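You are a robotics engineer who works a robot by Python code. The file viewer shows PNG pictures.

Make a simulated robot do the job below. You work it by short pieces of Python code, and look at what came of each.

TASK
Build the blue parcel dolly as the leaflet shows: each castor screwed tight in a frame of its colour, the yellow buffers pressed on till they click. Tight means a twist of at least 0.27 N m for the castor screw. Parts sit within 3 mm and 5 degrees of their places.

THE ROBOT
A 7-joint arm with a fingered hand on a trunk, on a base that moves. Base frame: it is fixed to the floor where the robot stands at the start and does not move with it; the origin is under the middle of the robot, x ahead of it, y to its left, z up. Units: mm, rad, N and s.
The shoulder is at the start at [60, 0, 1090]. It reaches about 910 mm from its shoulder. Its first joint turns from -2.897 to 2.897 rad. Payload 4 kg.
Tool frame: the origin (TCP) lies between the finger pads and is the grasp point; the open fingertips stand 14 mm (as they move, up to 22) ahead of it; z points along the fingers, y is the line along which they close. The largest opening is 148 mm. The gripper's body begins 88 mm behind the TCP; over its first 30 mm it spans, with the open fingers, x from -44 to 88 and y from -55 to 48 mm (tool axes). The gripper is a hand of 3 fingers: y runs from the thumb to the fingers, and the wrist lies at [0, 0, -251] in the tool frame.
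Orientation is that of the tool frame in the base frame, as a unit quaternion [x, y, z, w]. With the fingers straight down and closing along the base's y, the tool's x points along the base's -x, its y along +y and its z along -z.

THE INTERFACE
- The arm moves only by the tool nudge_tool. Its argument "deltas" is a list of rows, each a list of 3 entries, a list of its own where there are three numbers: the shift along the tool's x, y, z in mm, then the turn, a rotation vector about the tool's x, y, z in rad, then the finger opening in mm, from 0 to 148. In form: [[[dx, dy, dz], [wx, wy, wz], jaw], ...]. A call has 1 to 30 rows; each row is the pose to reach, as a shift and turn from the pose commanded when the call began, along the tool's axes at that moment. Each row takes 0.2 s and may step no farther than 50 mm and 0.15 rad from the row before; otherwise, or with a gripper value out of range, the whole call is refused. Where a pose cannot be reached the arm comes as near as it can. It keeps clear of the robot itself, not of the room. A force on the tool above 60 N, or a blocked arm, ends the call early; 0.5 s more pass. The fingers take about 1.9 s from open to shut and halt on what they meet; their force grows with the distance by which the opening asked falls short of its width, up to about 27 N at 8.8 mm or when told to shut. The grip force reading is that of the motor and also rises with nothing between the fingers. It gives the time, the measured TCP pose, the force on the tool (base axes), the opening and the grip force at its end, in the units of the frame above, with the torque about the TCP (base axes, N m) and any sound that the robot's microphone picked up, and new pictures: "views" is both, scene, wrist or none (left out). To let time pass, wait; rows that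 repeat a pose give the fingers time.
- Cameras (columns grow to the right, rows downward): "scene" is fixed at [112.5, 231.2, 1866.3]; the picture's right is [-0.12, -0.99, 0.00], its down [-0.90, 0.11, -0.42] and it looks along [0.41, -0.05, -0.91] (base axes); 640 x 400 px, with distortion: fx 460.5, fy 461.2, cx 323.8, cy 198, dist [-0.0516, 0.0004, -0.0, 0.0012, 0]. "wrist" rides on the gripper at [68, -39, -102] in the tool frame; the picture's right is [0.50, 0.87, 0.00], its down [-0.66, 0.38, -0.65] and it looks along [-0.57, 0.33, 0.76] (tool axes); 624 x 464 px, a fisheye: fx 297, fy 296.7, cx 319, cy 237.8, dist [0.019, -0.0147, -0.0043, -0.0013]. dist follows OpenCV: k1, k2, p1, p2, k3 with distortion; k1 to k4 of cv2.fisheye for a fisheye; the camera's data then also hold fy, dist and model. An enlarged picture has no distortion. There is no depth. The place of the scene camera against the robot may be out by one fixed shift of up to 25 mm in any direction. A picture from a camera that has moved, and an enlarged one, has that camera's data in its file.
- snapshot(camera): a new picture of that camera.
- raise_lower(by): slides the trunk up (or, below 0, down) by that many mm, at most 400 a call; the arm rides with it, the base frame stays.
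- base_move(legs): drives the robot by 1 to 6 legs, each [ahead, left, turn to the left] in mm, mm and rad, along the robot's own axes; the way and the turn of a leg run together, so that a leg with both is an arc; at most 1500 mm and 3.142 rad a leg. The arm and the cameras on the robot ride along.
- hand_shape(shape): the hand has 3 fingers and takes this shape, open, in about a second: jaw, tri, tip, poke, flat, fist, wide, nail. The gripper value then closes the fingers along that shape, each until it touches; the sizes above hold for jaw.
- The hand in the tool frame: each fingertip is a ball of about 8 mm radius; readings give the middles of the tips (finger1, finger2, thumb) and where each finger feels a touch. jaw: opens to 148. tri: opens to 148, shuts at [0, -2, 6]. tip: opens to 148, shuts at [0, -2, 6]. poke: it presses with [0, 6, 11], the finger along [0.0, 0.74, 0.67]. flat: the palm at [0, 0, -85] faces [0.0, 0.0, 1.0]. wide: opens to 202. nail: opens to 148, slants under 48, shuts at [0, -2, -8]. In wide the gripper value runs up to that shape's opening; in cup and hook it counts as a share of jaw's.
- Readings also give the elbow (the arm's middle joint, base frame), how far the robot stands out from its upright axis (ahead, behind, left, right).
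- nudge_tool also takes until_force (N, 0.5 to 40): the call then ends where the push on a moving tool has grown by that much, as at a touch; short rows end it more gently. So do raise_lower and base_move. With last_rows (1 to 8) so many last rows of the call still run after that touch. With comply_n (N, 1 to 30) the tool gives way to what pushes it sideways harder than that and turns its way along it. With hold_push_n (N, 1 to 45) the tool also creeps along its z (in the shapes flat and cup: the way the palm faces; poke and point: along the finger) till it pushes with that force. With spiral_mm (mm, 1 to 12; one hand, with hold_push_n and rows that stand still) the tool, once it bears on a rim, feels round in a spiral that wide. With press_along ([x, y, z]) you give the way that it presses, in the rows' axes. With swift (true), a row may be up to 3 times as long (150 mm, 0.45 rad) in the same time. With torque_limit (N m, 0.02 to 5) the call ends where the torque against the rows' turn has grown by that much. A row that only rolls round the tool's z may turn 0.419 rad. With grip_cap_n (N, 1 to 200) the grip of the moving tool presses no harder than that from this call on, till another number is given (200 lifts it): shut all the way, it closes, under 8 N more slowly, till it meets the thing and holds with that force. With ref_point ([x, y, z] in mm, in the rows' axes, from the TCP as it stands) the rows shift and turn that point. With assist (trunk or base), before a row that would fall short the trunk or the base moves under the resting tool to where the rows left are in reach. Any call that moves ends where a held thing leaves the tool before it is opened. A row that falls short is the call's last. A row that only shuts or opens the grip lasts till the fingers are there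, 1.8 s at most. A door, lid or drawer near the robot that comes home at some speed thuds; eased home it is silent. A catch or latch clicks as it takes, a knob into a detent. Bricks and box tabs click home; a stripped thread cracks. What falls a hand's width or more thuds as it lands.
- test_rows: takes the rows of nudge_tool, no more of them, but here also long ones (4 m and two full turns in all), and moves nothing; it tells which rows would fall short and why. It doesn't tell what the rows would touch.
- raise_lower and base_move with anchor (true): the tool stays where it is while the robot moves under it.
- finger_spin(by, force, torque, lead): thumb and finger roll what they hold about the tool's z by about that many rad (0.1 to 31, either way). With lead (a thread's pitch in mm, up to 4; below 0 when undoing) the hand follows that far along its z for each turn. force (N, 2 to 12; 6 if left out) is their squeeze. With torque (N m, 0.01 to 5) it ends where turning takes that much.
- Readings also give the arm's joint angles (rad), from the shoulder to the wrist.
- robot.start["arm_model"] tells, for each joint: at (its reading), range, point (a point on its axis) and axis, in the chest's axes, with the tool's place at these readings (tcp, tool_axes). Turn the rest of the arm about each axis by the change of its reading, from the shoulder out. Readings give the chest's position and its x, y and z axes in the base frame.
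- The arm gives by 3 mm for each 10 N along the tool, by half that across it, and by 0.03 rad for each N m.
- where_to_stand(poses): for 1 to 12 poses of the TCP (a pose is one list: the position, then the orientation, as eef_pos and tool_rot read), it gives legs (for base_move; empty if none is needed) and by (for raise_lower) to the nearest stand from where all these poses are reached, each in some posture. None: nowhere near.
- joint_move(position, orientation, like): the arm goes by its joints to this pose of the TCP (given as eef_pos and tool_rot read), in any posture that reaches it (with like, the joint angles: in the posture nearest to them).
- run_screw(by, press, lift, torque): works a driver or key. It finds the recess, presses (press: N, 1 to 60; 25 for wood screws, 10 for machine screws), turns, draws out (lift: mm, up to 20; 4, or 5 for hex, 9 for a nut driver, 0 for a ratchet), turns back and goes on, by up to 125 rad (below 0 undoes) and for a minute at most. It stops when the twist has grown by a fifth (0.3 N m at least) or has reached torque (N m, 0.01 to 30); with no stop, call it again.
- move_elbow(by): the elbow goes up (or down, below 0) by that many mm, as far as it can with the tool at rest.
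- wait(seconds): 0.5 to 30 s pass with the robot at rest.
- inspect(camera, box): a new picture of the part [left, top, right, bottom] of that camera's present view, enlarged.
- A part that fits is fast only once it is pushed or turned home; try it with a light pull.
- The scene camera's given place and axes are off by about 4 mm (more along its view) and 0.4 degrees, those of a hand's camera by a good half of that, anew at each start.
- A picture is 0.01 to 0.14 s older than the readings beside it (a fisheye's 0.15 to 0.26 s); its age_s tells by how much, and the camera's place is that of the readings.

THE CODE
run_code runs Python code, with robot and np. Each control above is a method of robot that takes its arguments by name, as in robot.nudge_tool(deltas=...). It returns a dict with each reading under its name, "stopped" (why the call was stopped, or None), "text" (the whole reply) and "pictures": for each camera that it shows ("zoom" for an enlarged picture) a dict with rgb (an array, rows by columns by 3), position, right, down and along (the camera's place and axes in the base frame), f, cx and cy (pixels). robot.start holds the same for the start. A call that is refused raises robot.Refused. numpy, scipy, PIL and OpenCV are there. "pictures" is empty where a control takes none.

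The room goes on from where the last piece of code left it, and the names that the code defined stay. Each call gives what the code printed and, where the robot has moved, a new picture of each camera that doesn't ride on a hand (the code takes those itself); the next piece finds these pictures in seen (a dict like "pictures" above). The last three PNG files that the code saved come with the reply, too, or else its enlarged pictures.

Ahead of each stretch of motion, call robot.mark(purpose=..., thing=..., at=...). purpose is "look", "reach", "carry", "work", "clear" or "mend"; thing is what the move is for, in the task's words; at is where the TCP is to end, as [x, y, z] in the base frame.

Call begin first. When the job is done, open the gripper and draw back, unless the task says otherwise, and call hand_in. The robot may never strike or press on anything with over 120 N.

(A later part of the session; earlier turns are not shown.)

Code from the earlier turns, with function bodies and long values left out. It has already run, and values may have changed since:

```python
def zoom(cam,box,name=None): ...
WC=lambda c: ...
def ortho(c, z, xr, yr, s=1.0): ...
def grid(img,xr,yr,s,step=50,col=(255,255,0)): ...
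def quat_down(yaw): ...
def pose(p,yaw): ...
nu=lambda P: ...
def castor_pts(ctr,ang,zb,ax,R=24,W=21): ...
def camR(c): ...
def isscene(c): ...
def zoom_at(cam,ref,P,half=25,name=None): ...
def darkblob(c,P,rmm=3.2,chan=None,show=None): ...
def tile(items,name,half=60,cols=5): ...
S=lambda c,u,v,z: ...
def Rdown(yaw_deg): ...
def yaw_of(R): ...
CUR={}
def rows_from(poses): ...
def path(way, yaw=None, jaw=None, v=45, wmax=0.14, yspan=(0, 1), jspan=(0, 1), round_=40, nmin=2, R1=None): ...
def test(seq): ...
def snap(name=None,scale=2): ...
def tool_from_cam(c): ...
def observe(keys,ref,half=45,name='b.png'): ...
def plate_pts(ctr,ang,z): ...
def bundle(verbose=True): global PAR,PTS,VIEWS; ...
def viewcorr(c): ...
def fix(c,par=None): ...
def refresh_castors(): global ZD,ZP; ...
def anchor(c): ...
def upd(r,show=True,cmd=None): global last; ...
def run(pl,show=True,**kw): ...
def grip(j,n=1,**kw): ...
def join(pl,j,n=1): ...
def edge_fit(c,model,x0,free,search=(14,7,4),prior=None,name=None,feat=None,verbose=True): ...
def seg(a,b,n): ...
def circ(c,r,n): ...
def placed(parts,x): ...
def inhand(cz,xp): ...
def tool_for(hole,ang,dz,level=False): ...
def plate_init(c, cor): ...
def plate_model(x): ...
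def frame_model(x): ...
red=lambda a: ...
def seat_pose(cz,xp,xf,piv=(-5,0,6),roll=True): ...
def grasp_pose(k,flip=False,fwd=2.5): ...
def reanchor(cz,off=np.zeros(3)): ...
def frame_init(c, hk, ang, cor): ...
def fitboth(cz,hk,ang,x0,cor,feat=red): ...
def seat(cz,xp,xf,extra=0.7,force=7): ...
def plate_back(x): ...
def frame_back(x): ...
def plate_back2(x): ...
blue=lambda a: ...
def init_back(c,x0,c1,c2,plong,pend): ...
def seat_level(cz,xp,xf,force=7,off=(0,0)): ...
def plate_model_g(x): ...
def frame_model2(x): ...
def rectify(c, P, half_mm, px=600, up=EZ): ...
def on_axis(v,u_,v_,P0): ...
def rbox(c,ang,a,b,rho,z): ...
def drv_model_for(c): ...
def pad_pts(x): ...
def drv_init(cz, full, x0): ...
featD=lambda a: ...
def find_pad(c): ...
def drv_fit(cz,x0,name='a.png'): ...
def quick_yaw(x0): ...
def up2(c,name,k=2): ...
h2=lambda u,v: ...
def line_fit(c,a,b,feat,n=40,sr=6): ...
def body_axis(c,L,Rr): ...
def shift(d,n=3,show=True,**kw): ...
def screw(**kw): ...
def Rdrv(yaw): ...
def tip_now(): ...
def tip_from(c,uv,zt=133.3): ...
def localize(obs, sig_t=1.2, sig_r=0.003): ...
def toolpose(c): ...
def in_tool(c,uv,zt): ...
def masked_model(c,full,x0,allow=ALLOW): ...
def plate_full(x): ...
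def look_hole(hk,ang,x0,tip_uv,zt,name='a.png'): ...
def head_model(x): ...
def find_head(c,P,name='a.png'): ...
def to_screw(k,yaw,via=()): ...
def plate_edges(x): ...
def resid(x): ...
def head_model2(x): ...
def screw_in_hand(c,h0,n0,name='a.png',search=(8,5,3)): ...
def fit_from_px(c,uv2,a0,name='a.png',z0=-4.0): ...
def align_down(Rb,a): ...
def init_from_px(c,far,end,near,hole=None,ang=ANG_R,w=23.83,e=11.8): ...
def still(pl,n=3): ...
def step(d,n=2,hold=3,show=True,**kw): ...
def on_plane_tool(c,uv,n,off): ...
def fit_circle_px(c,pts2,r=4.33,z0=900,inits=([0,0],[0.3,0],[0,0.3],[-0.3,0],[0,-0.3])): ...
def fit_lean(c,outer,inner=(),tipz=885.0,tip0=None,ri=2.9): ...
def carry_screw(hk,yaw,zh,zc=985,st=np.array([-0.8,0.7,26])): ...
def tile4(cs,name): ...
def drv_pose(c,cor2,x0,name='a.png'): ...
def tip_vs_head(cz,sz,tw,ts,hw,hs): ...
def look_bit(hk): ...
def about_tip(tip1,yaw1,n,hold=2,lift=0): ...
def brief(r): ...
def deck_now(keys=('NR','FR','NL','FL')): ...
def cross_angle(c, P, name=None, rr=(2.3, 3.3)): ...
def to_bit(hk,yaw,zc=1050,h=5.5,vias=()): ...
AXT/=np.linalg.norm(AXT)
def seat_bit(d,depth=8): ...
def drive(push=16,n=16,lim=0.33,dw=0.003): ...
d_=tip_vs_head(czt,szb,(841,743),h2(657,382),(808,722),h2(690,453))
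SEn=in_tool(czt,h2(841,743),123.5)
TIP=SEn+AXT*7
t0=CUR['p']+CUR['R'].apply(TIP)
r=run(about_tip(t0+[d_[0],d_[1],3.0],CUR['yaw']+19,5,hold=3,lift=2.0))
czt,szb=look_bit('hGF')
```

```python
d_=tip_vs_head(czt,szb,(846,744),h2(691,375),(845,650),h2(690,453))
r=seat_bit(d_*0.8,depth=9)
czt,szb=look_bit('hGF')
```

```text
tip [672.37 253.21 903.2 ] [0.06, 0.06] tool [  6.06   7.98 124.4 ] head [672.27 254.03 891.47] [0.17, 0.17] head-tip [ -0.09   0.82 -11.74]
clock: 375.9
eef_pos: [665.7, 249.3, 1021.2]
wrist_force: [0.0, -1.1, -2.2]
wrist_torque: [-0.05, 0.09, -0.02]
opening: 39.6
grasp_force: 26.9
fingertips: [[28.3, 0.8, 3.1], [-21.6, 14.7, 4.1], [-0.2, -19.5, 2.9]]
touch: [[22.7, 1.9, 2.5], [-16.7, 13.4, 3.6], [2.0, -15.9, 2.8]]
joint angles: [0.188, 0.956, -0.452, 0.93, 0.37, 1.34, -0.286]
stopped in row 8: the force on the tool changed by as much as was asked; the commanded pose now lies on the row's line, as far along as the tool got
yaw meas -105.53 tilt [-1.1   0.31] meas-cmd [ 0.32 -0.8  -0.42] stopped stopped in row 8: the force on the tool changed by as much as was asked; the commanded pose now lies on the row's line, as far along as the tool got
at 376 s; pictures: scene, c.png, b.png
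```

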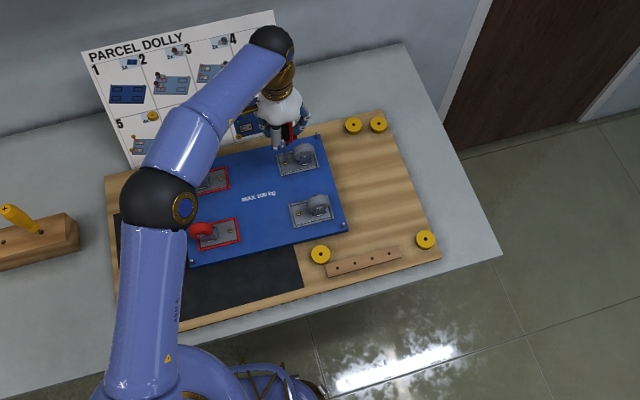

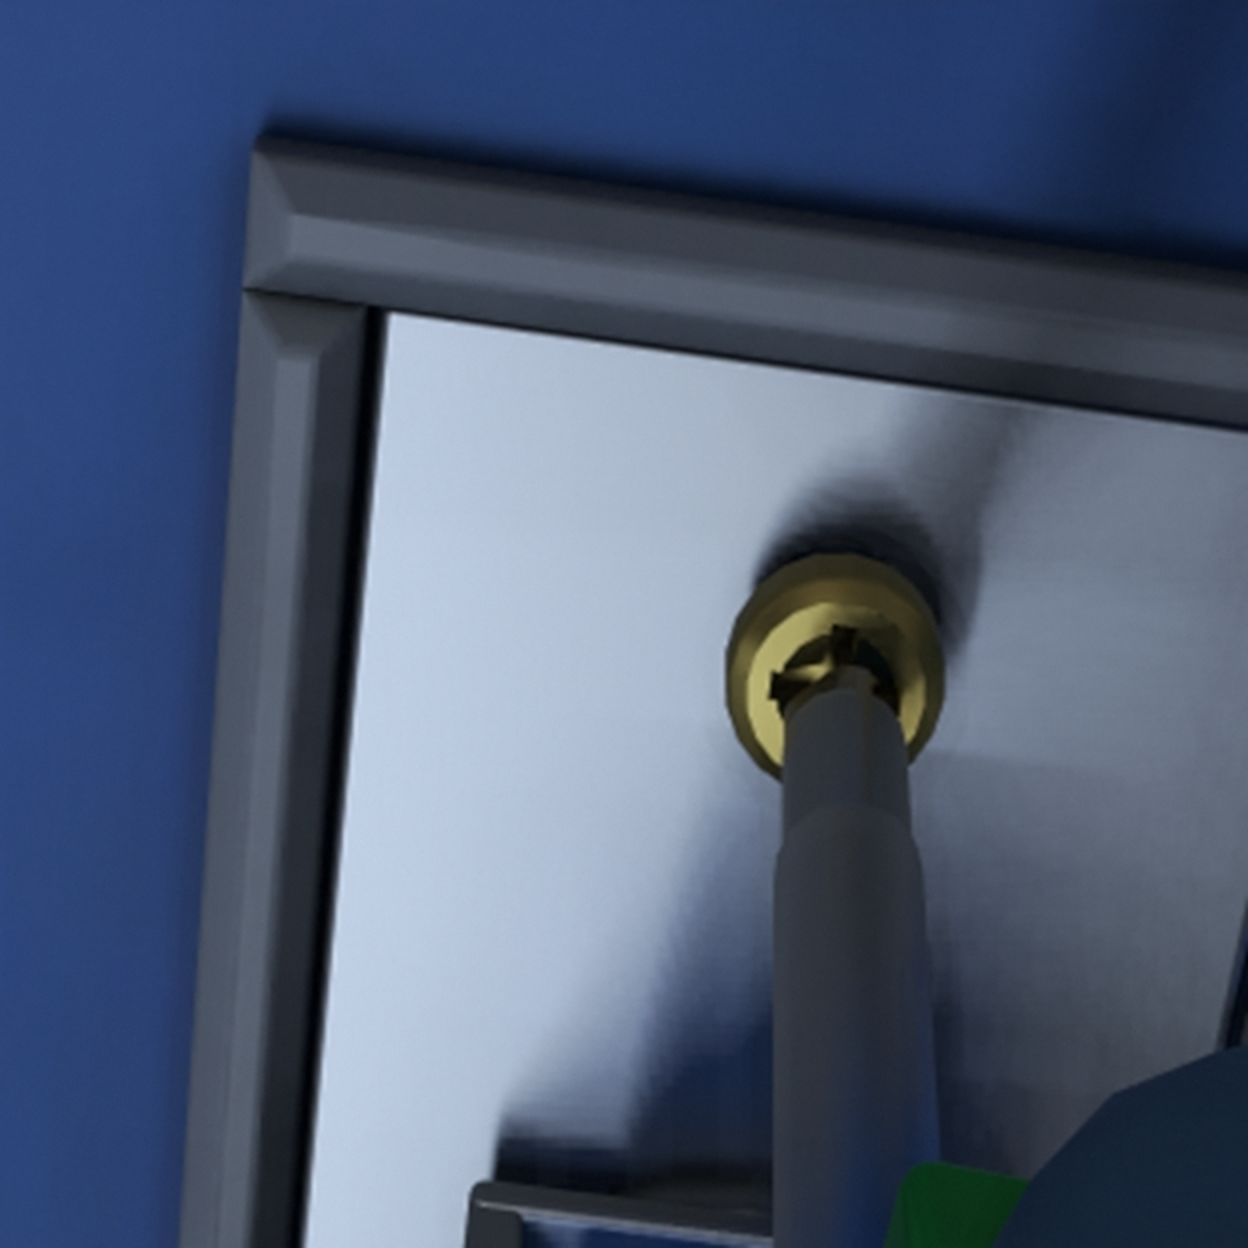

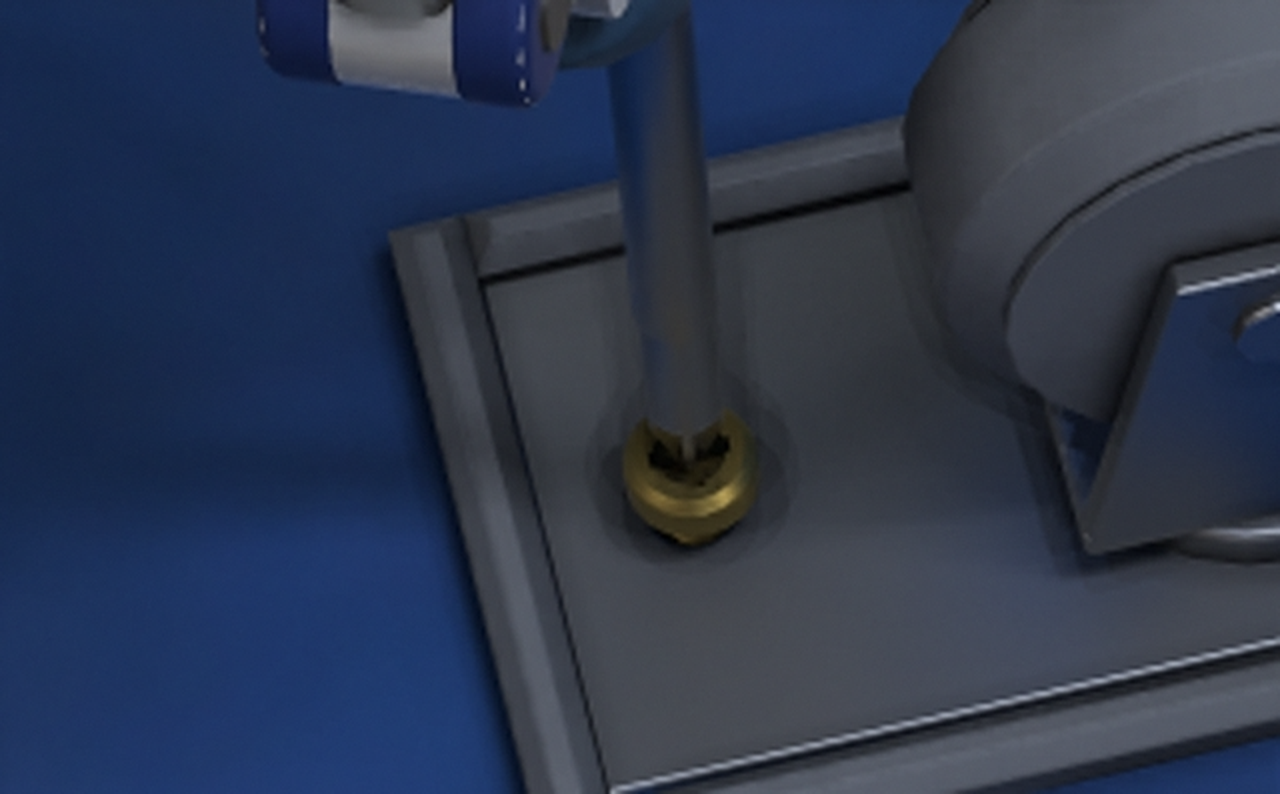

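```python
r=drive(push=21,n=24,lim=0.36,dw=0.012); print(CUR['yaw'])
if not r['stopped']:
    r=robot.nudge_tool(deltas=[[[0,0,-6],[0,0,0],0]]); brief(r); upd(r,False)
czt,szb=look_bit('hGF')
```

```text
{'clock': 382.3, 'eef_pos': [663.8, 251.2, 1015.9], 'wrist_force': [-2.7, -1.8, 17.7], 'wrist_torque': [-0.15, 0.11, 0.44], 'opening': 39.8, 'fingertips': [[27.1, -2.4, 2.1], [-21.9, 15.9, 3.6], [0.1, -18.9, 1.9]]} 
   []
-121.17998387195028
{'clock': 383.3, 'eef_pos': [663.8, 251.2, 1017.4], 'wrist_force': [-0.2, -1.0, -0.8], 'wrist_torque': [-0.09, 0.11, 0.02], 'opening': 39.8, 'fingertips': [[27.1, -2.4, 2.1], [-21.9, 15.9, 3.6], [0.1, -18.9, 1.9]]} 
   []
at 384 s; pictures: scene, c.png, b.png
```

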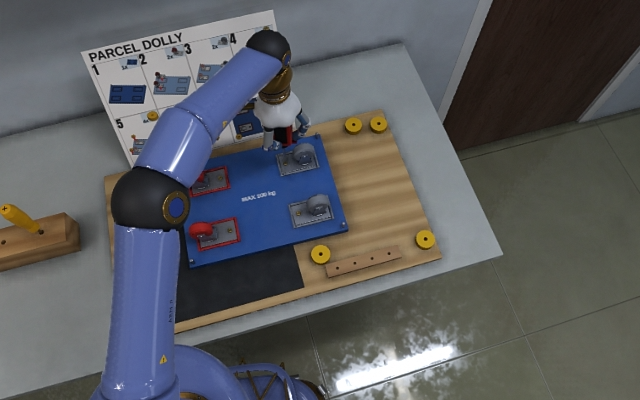

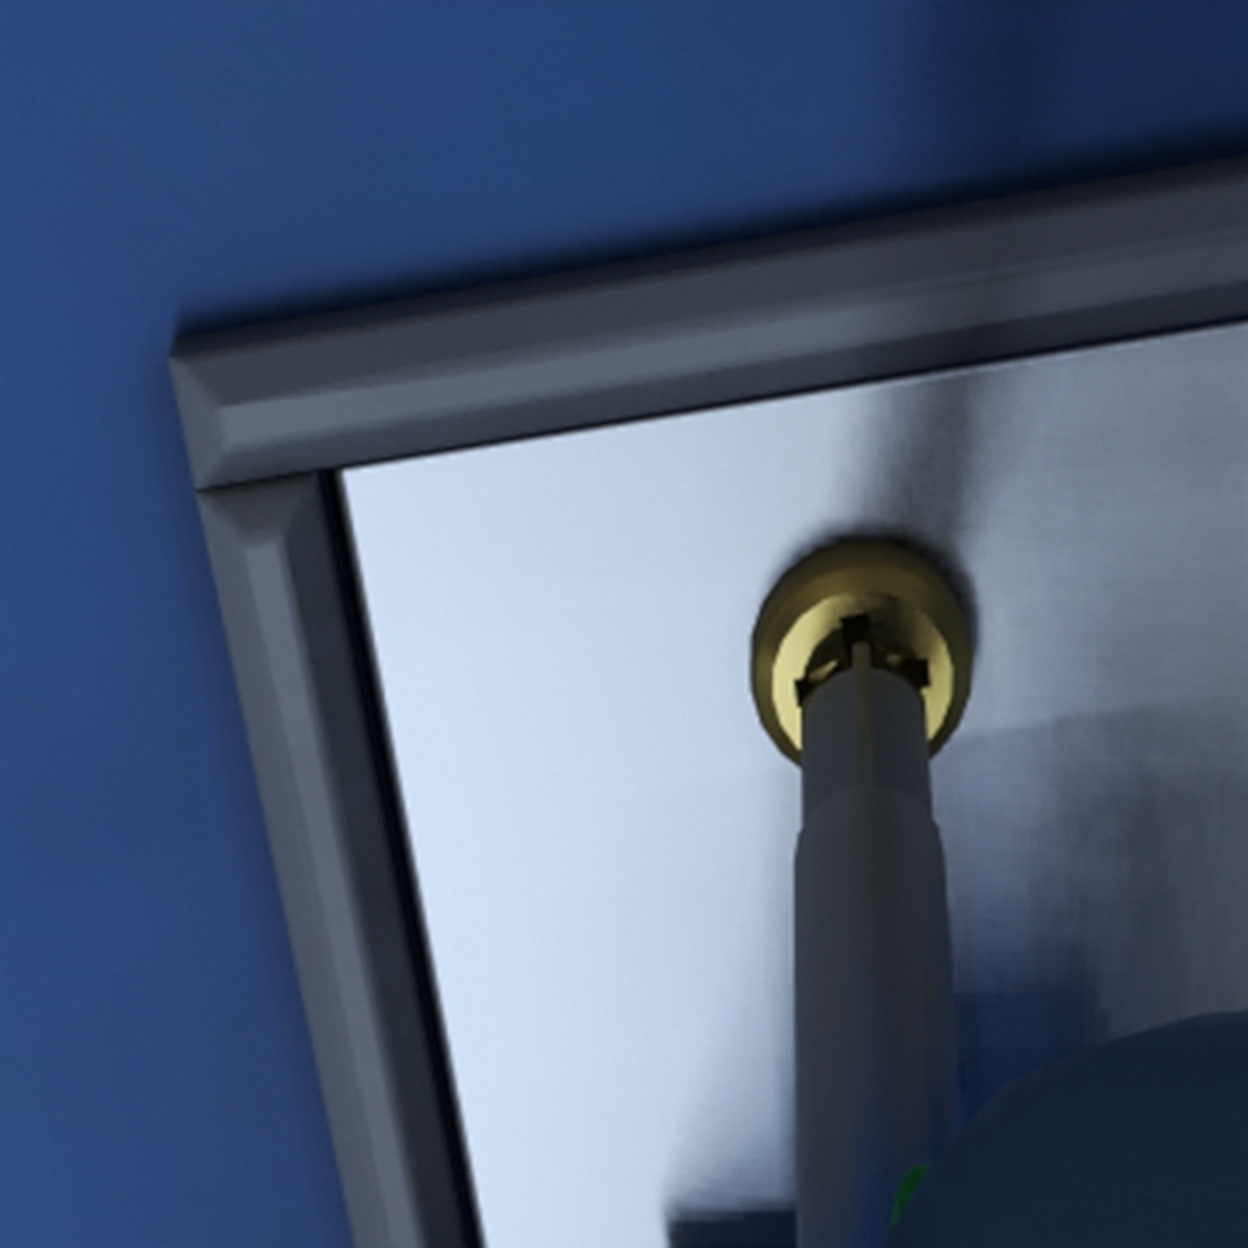

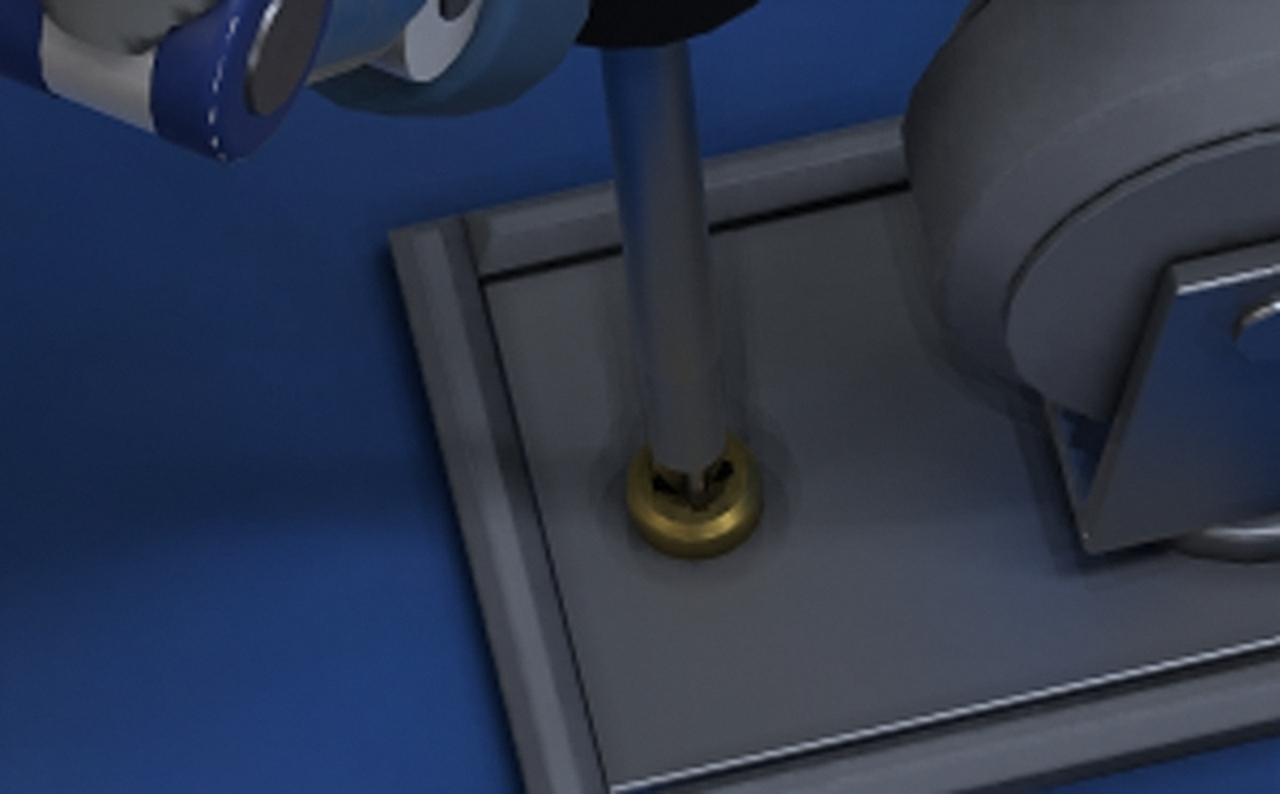

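```python
SEn=in_tool(czt,h2(865,728),123.5); print(SEn)
TIP=SEn+[-0.3,0.5,0]+AXT*7
czb=zoom('wrist',[250,140,450,400]); up2(czb,'a.png')
r=to_bit('hGN',-144,h=6)
czt,szb=look_bit('hGN')
```

```text
[  7.44   8.12 123.5 ]
clock: 390.0
eef_pos: [529.5, 240.3, 1023.1]
wrist_force: [-0.3, 0.6, -2.0]
mean force: [0.22, -0.13, -2.57]
wrist_torque: [0.02, 0.02, 0.04]
opening: 37.6
grasp_force: 27.2
fingertips: [[26.9, -2.6, 2.2], [-20.7, 17.5, 3.8], [0.3, -18.3, 2.0]]
touch: [[21.6, -1.2, 2.0], [-15.6, 15.6, 4.0], [2.0, -12.8, 2.4]]
joint angles: [0.086, 0.607, -0.607, 1.627, 0.398, 1.058, 0.131]
yaw meas -144.11 tilt [-0.79  1.31] meas-cmd [ 1.13  2.09 -4.56] stopped None
at 390 s; pictures: scene, a.png, c.png, b.png
```

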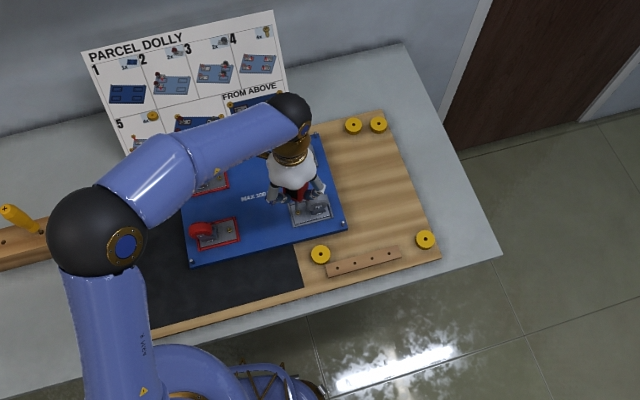

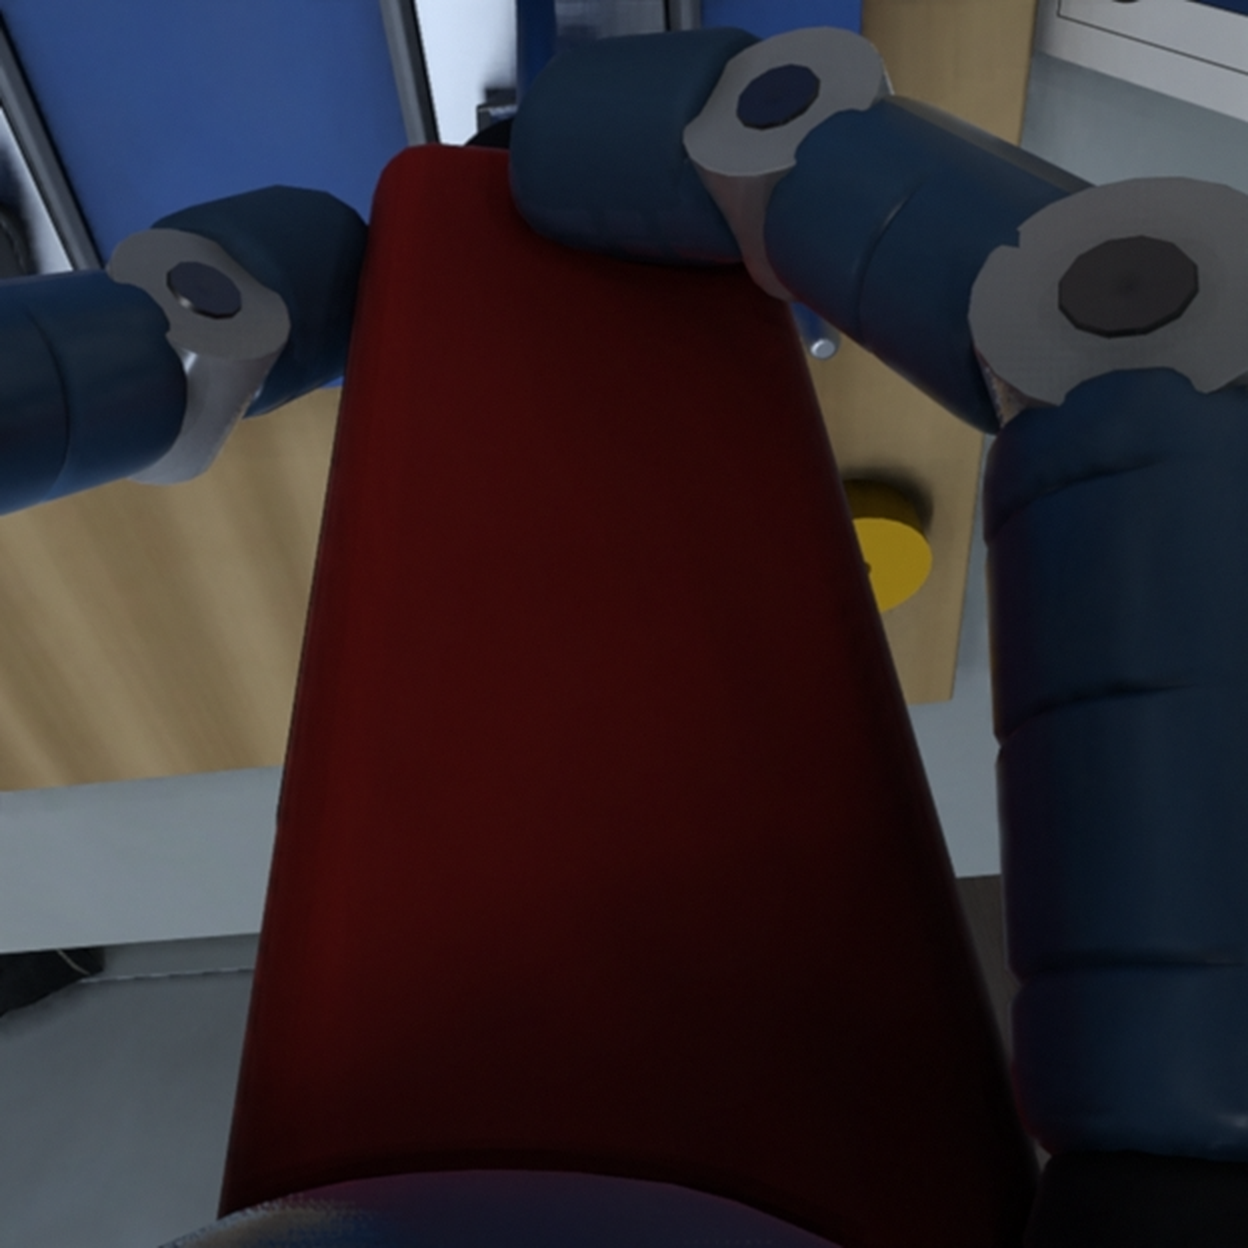

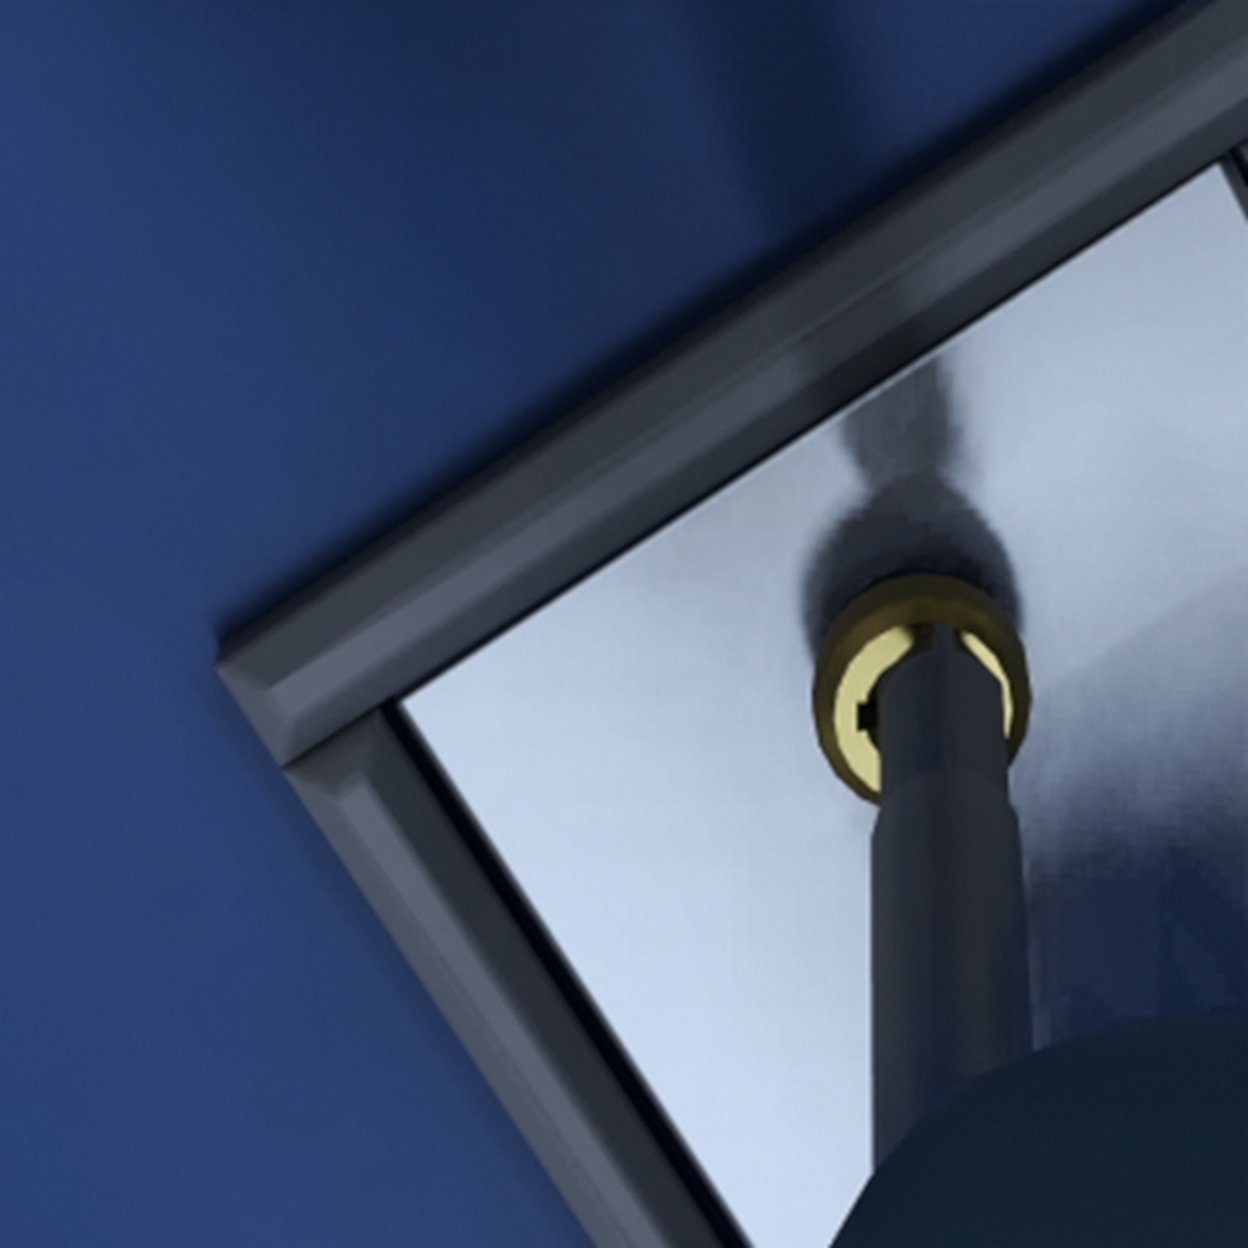

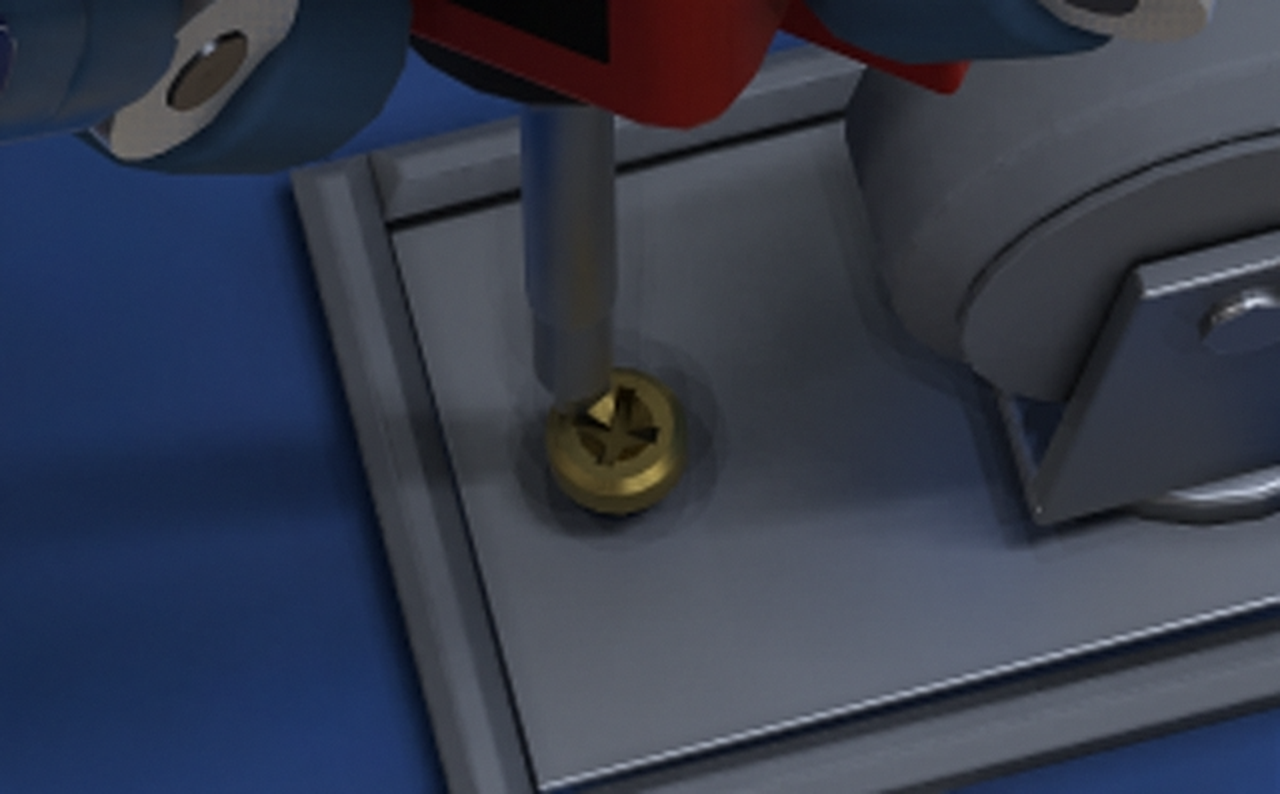

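```python
d_=tip_vs_head(czt,szb,(943,712),h2(573,358),(922,714),h2(617,427))
SEn=in_tool(czt,h2(943,712),123.5); print(SEn); TIP=SEn+AXT*7
czb=zoom('wrist',[250,140,450,400]); p,R=tool_from_cam(czb)
t0=CUR['p']+CUR['R'].apply(TIP)
r=run(about_tip(t0+[d_[0],d_[1],2.8],CUR['yaw'],4,hold=3,lift=2.0))
czt,szb=look_bit('hGN')
```

```text
tip [541.06 239.77 901.78] [0.01, 0.01] tool [ 10.16  10.72 122.62] head [539.22 237.12 892.3 ] [0.03, 0.03] head-tip [-1.84 -2.66 -9.47]
[  9.93  10.92 123.5 ]
clock: 391.5
eef_pos: [528.5, 236.1, 1026.9]
wrist_force: [0.2, -0.6, -2.8]
mean force: [0.5, -0.14, -3.16]
wrist_torque: [-0.01, 0.01, 0.05]
opening: 37.6
grasp_force: 27.0
fingertips: [[26.9, -2.6, 2.2], [-20.7, 17.5, 3.8], [0.3, -18.3, 2.0]]
touch: [[22.4, -0.6, 1.9], [-16.6, 15.1, 4.4], [2.4, -12.5, 1.4]]
joint angles: [0.093, 0.606, -0.609, 1.621, 0.394, 1.065, 0.124]
yaw meas -144.11 tilt [-0.79  1.31] meas-cmd [ 1.97  0.55 -3.56] stopped None
at 392 s; pictures: scene, c.png, b.png
```

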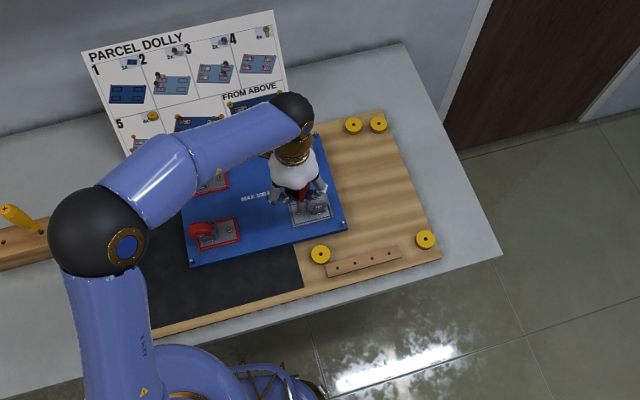

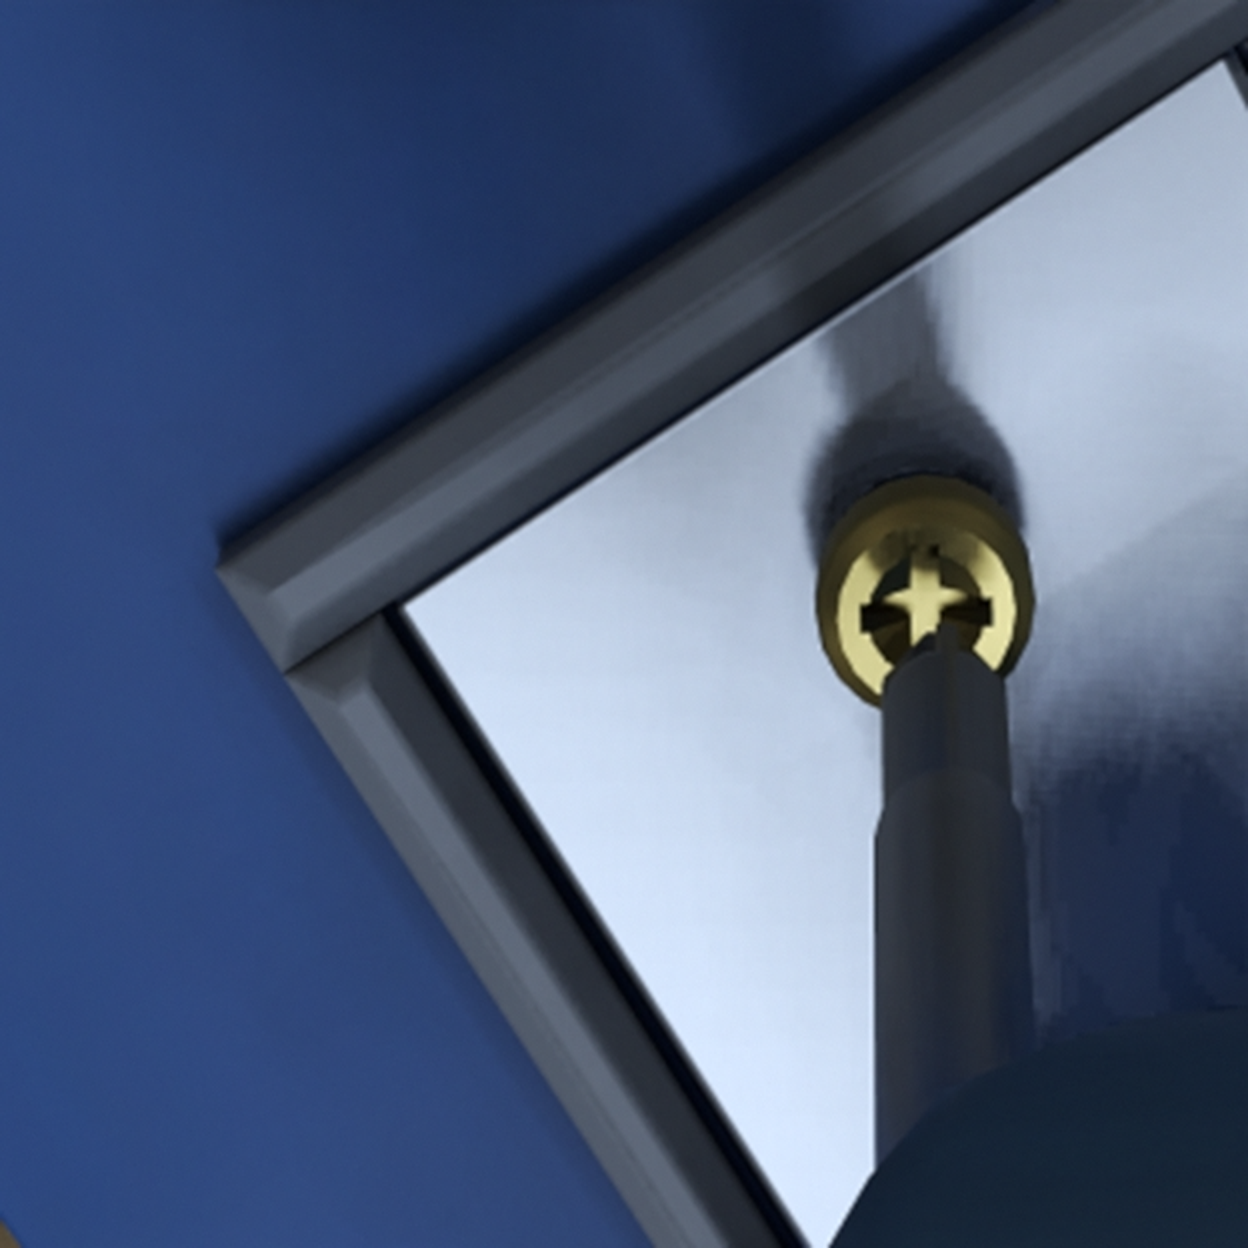

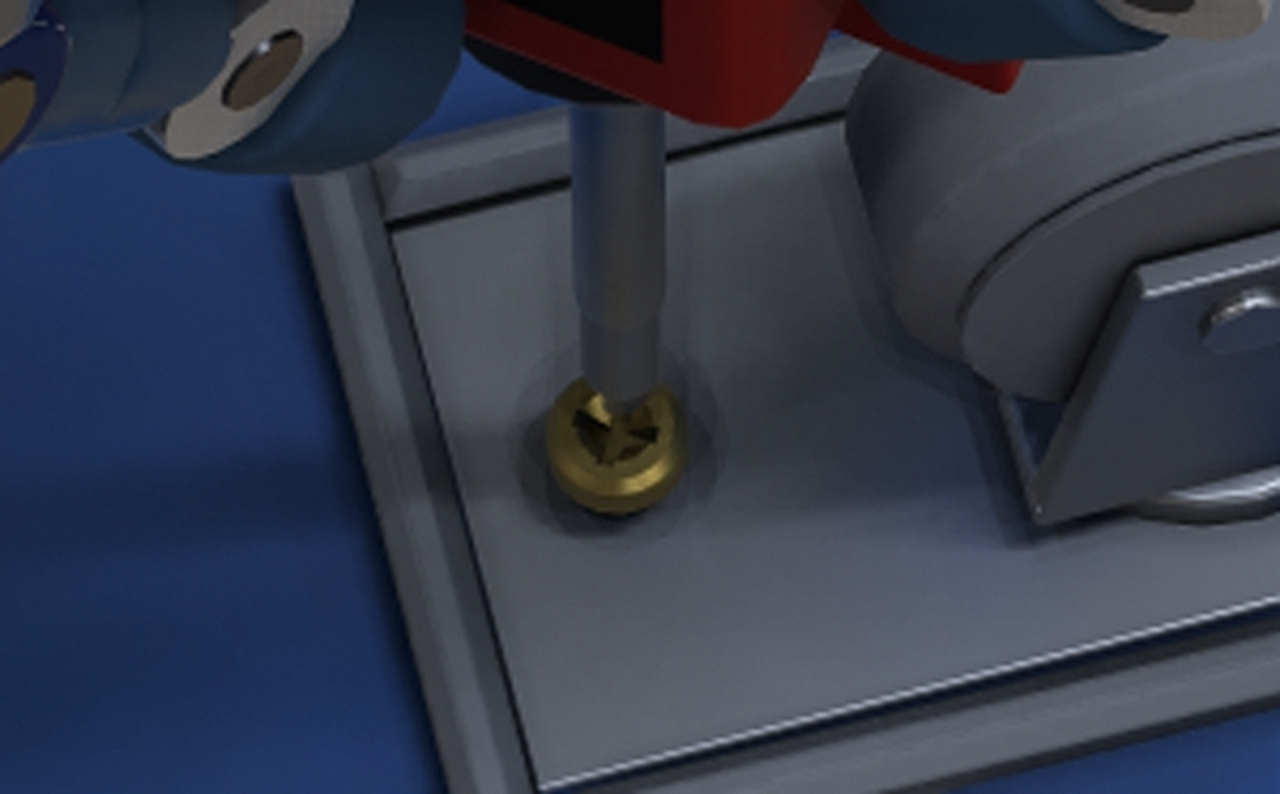

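```python
d_=tip_vs_head(czt,szb,(945,712),h2(621,360),(926,615),h2(617,427))
r=seat_bit(d_*0.9,depth=10)
czt,szb=look_bit('hGN')
```

```text
tip [540.44 236.48 901.43] [0.3, 0.3] tool [  9.88  11.37 123.72] head [540.24 237.43 889.49] [0.31, 0.31] head-tip [ -0.2    0.95 -11.95]
clock: 393.7
eef_pos: [526.8, 236.8, 1021.0]
wrist_force: [-0.6, -0.5, -3.1]
wrist_torque: [-0.01, 0.12, 0.0]
opening: 37.8
grasp_force: 27.0
fingertips: [[26.0, -3.1, 1.9], [-20.8, 17.9, 3.9], [0.3, -18.3, 2.0]]
touch: [[22.2, -1.1, 1.1], [-15.4, 16.2, 4.9], [2.3, -14.2, 1.7]]
joint angles: [0.093, 0.611, -0.606, 1.628, 0.396, 1.054, 0.124]
stopped in row 8: the force on the tool changed by as much as was asked; the commanded pose now lies on the row's line, as far along as the tool got
yaw meas -144.25 tilt [-0.89  1.28] meas-cmd [0.45 0.4  0.24] stopped stopped in row 8: the force on the tool changed by as much as was asked; the commanded pose now lies on the row's line, as far along as the tool got
at 394 s; pictures: scene, c.png, b.png
```

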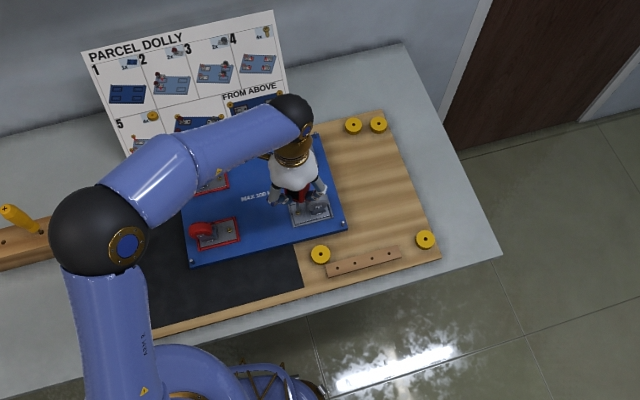

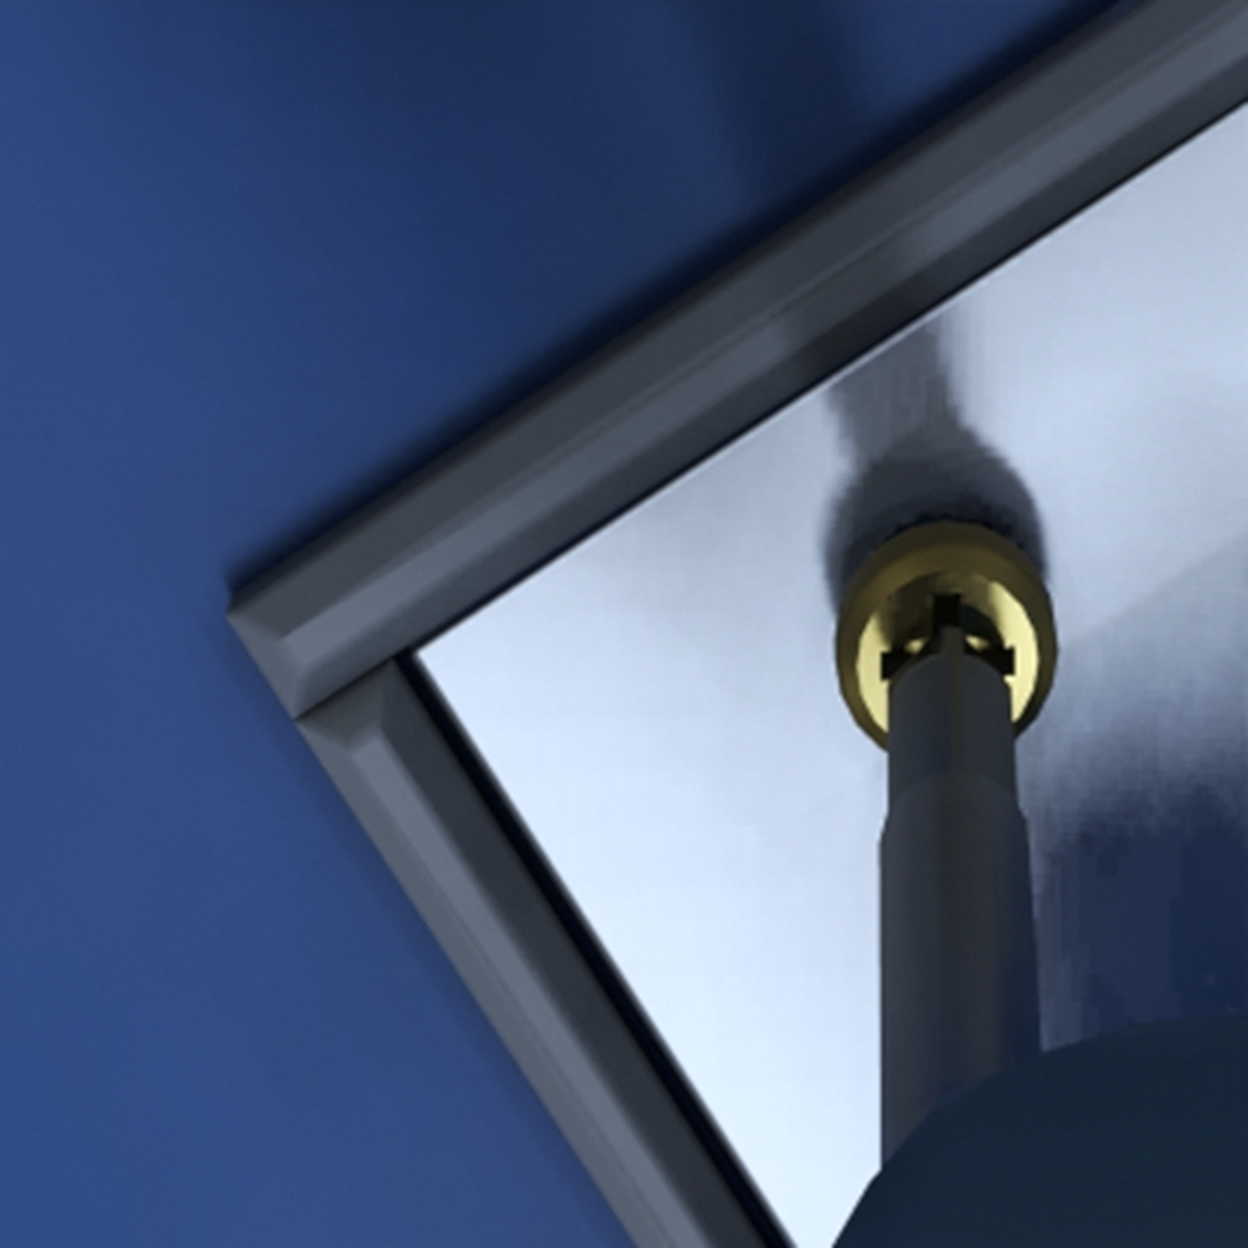

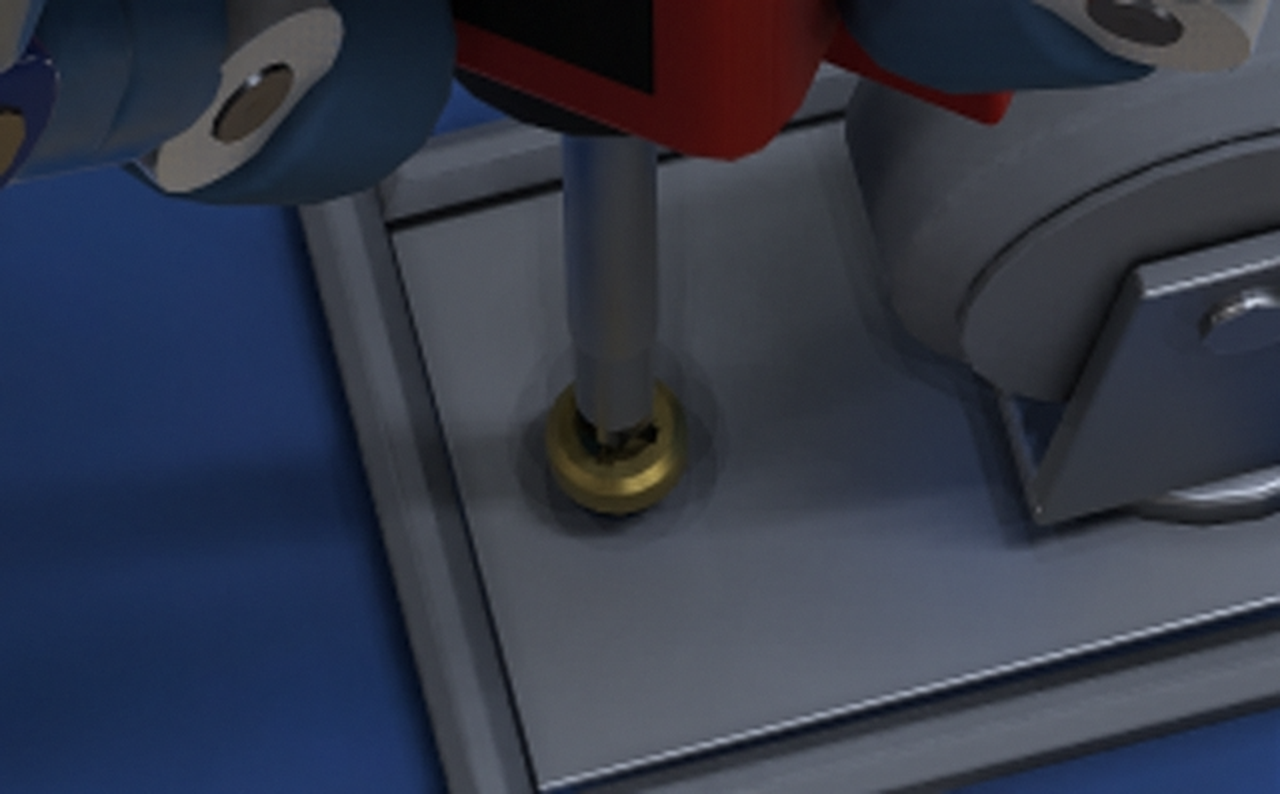

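```python
rows=[[[0,0,0],[0,0,0.0],0]]*16+[[[0,0,0],[0,0,0.028*(i+1)],0] for i in range(10)]
r=robot.nudge_tool(deltas=rows,hold_push_n=21,torque_limit=0.38,ref_point=[float(a) for a in TIP]); brief(r); upd(r,False)
if not r['stopped']:
    r=robot.nudge_tool(deltas=[[[0,0,-6],[0,0,0],0]]); brief(r); upd(r,False)
czt,szb=look_bit('hGN'); print(CUR['yaw'])
```

```text
{'clock': 401.2, 'eef_pos': [526.4, 241.9, 1016.0], 'wrist_force': [-2.5, -1.2, 19.4], 'wrist_torque': [-0.2, 0.06, 0.02], 'opening': 39.4, 'fingertips': [[24.1, -6.6, 0.7], [-19.9, 19.0, 4.3], [0.3, -16.8, 1.2]]} 
   []
{'clock': 401.9, 'eef_pos': [527.2, 242.2, 1015.4], 'wrist_force': [-3.0, -1.2, 4.5], 'wrist_torque': [-0.11, 0.37, 0.07], 'opening': 39.4, 'fingertips': [[24.1, -6.6, 0.7], [-21.5, 19.4, 3.9], [0.3, -16.8, 1.2]]} 
   []
-160.0866663588107
at 402 s; pictures: scene, c.png, b.png
```

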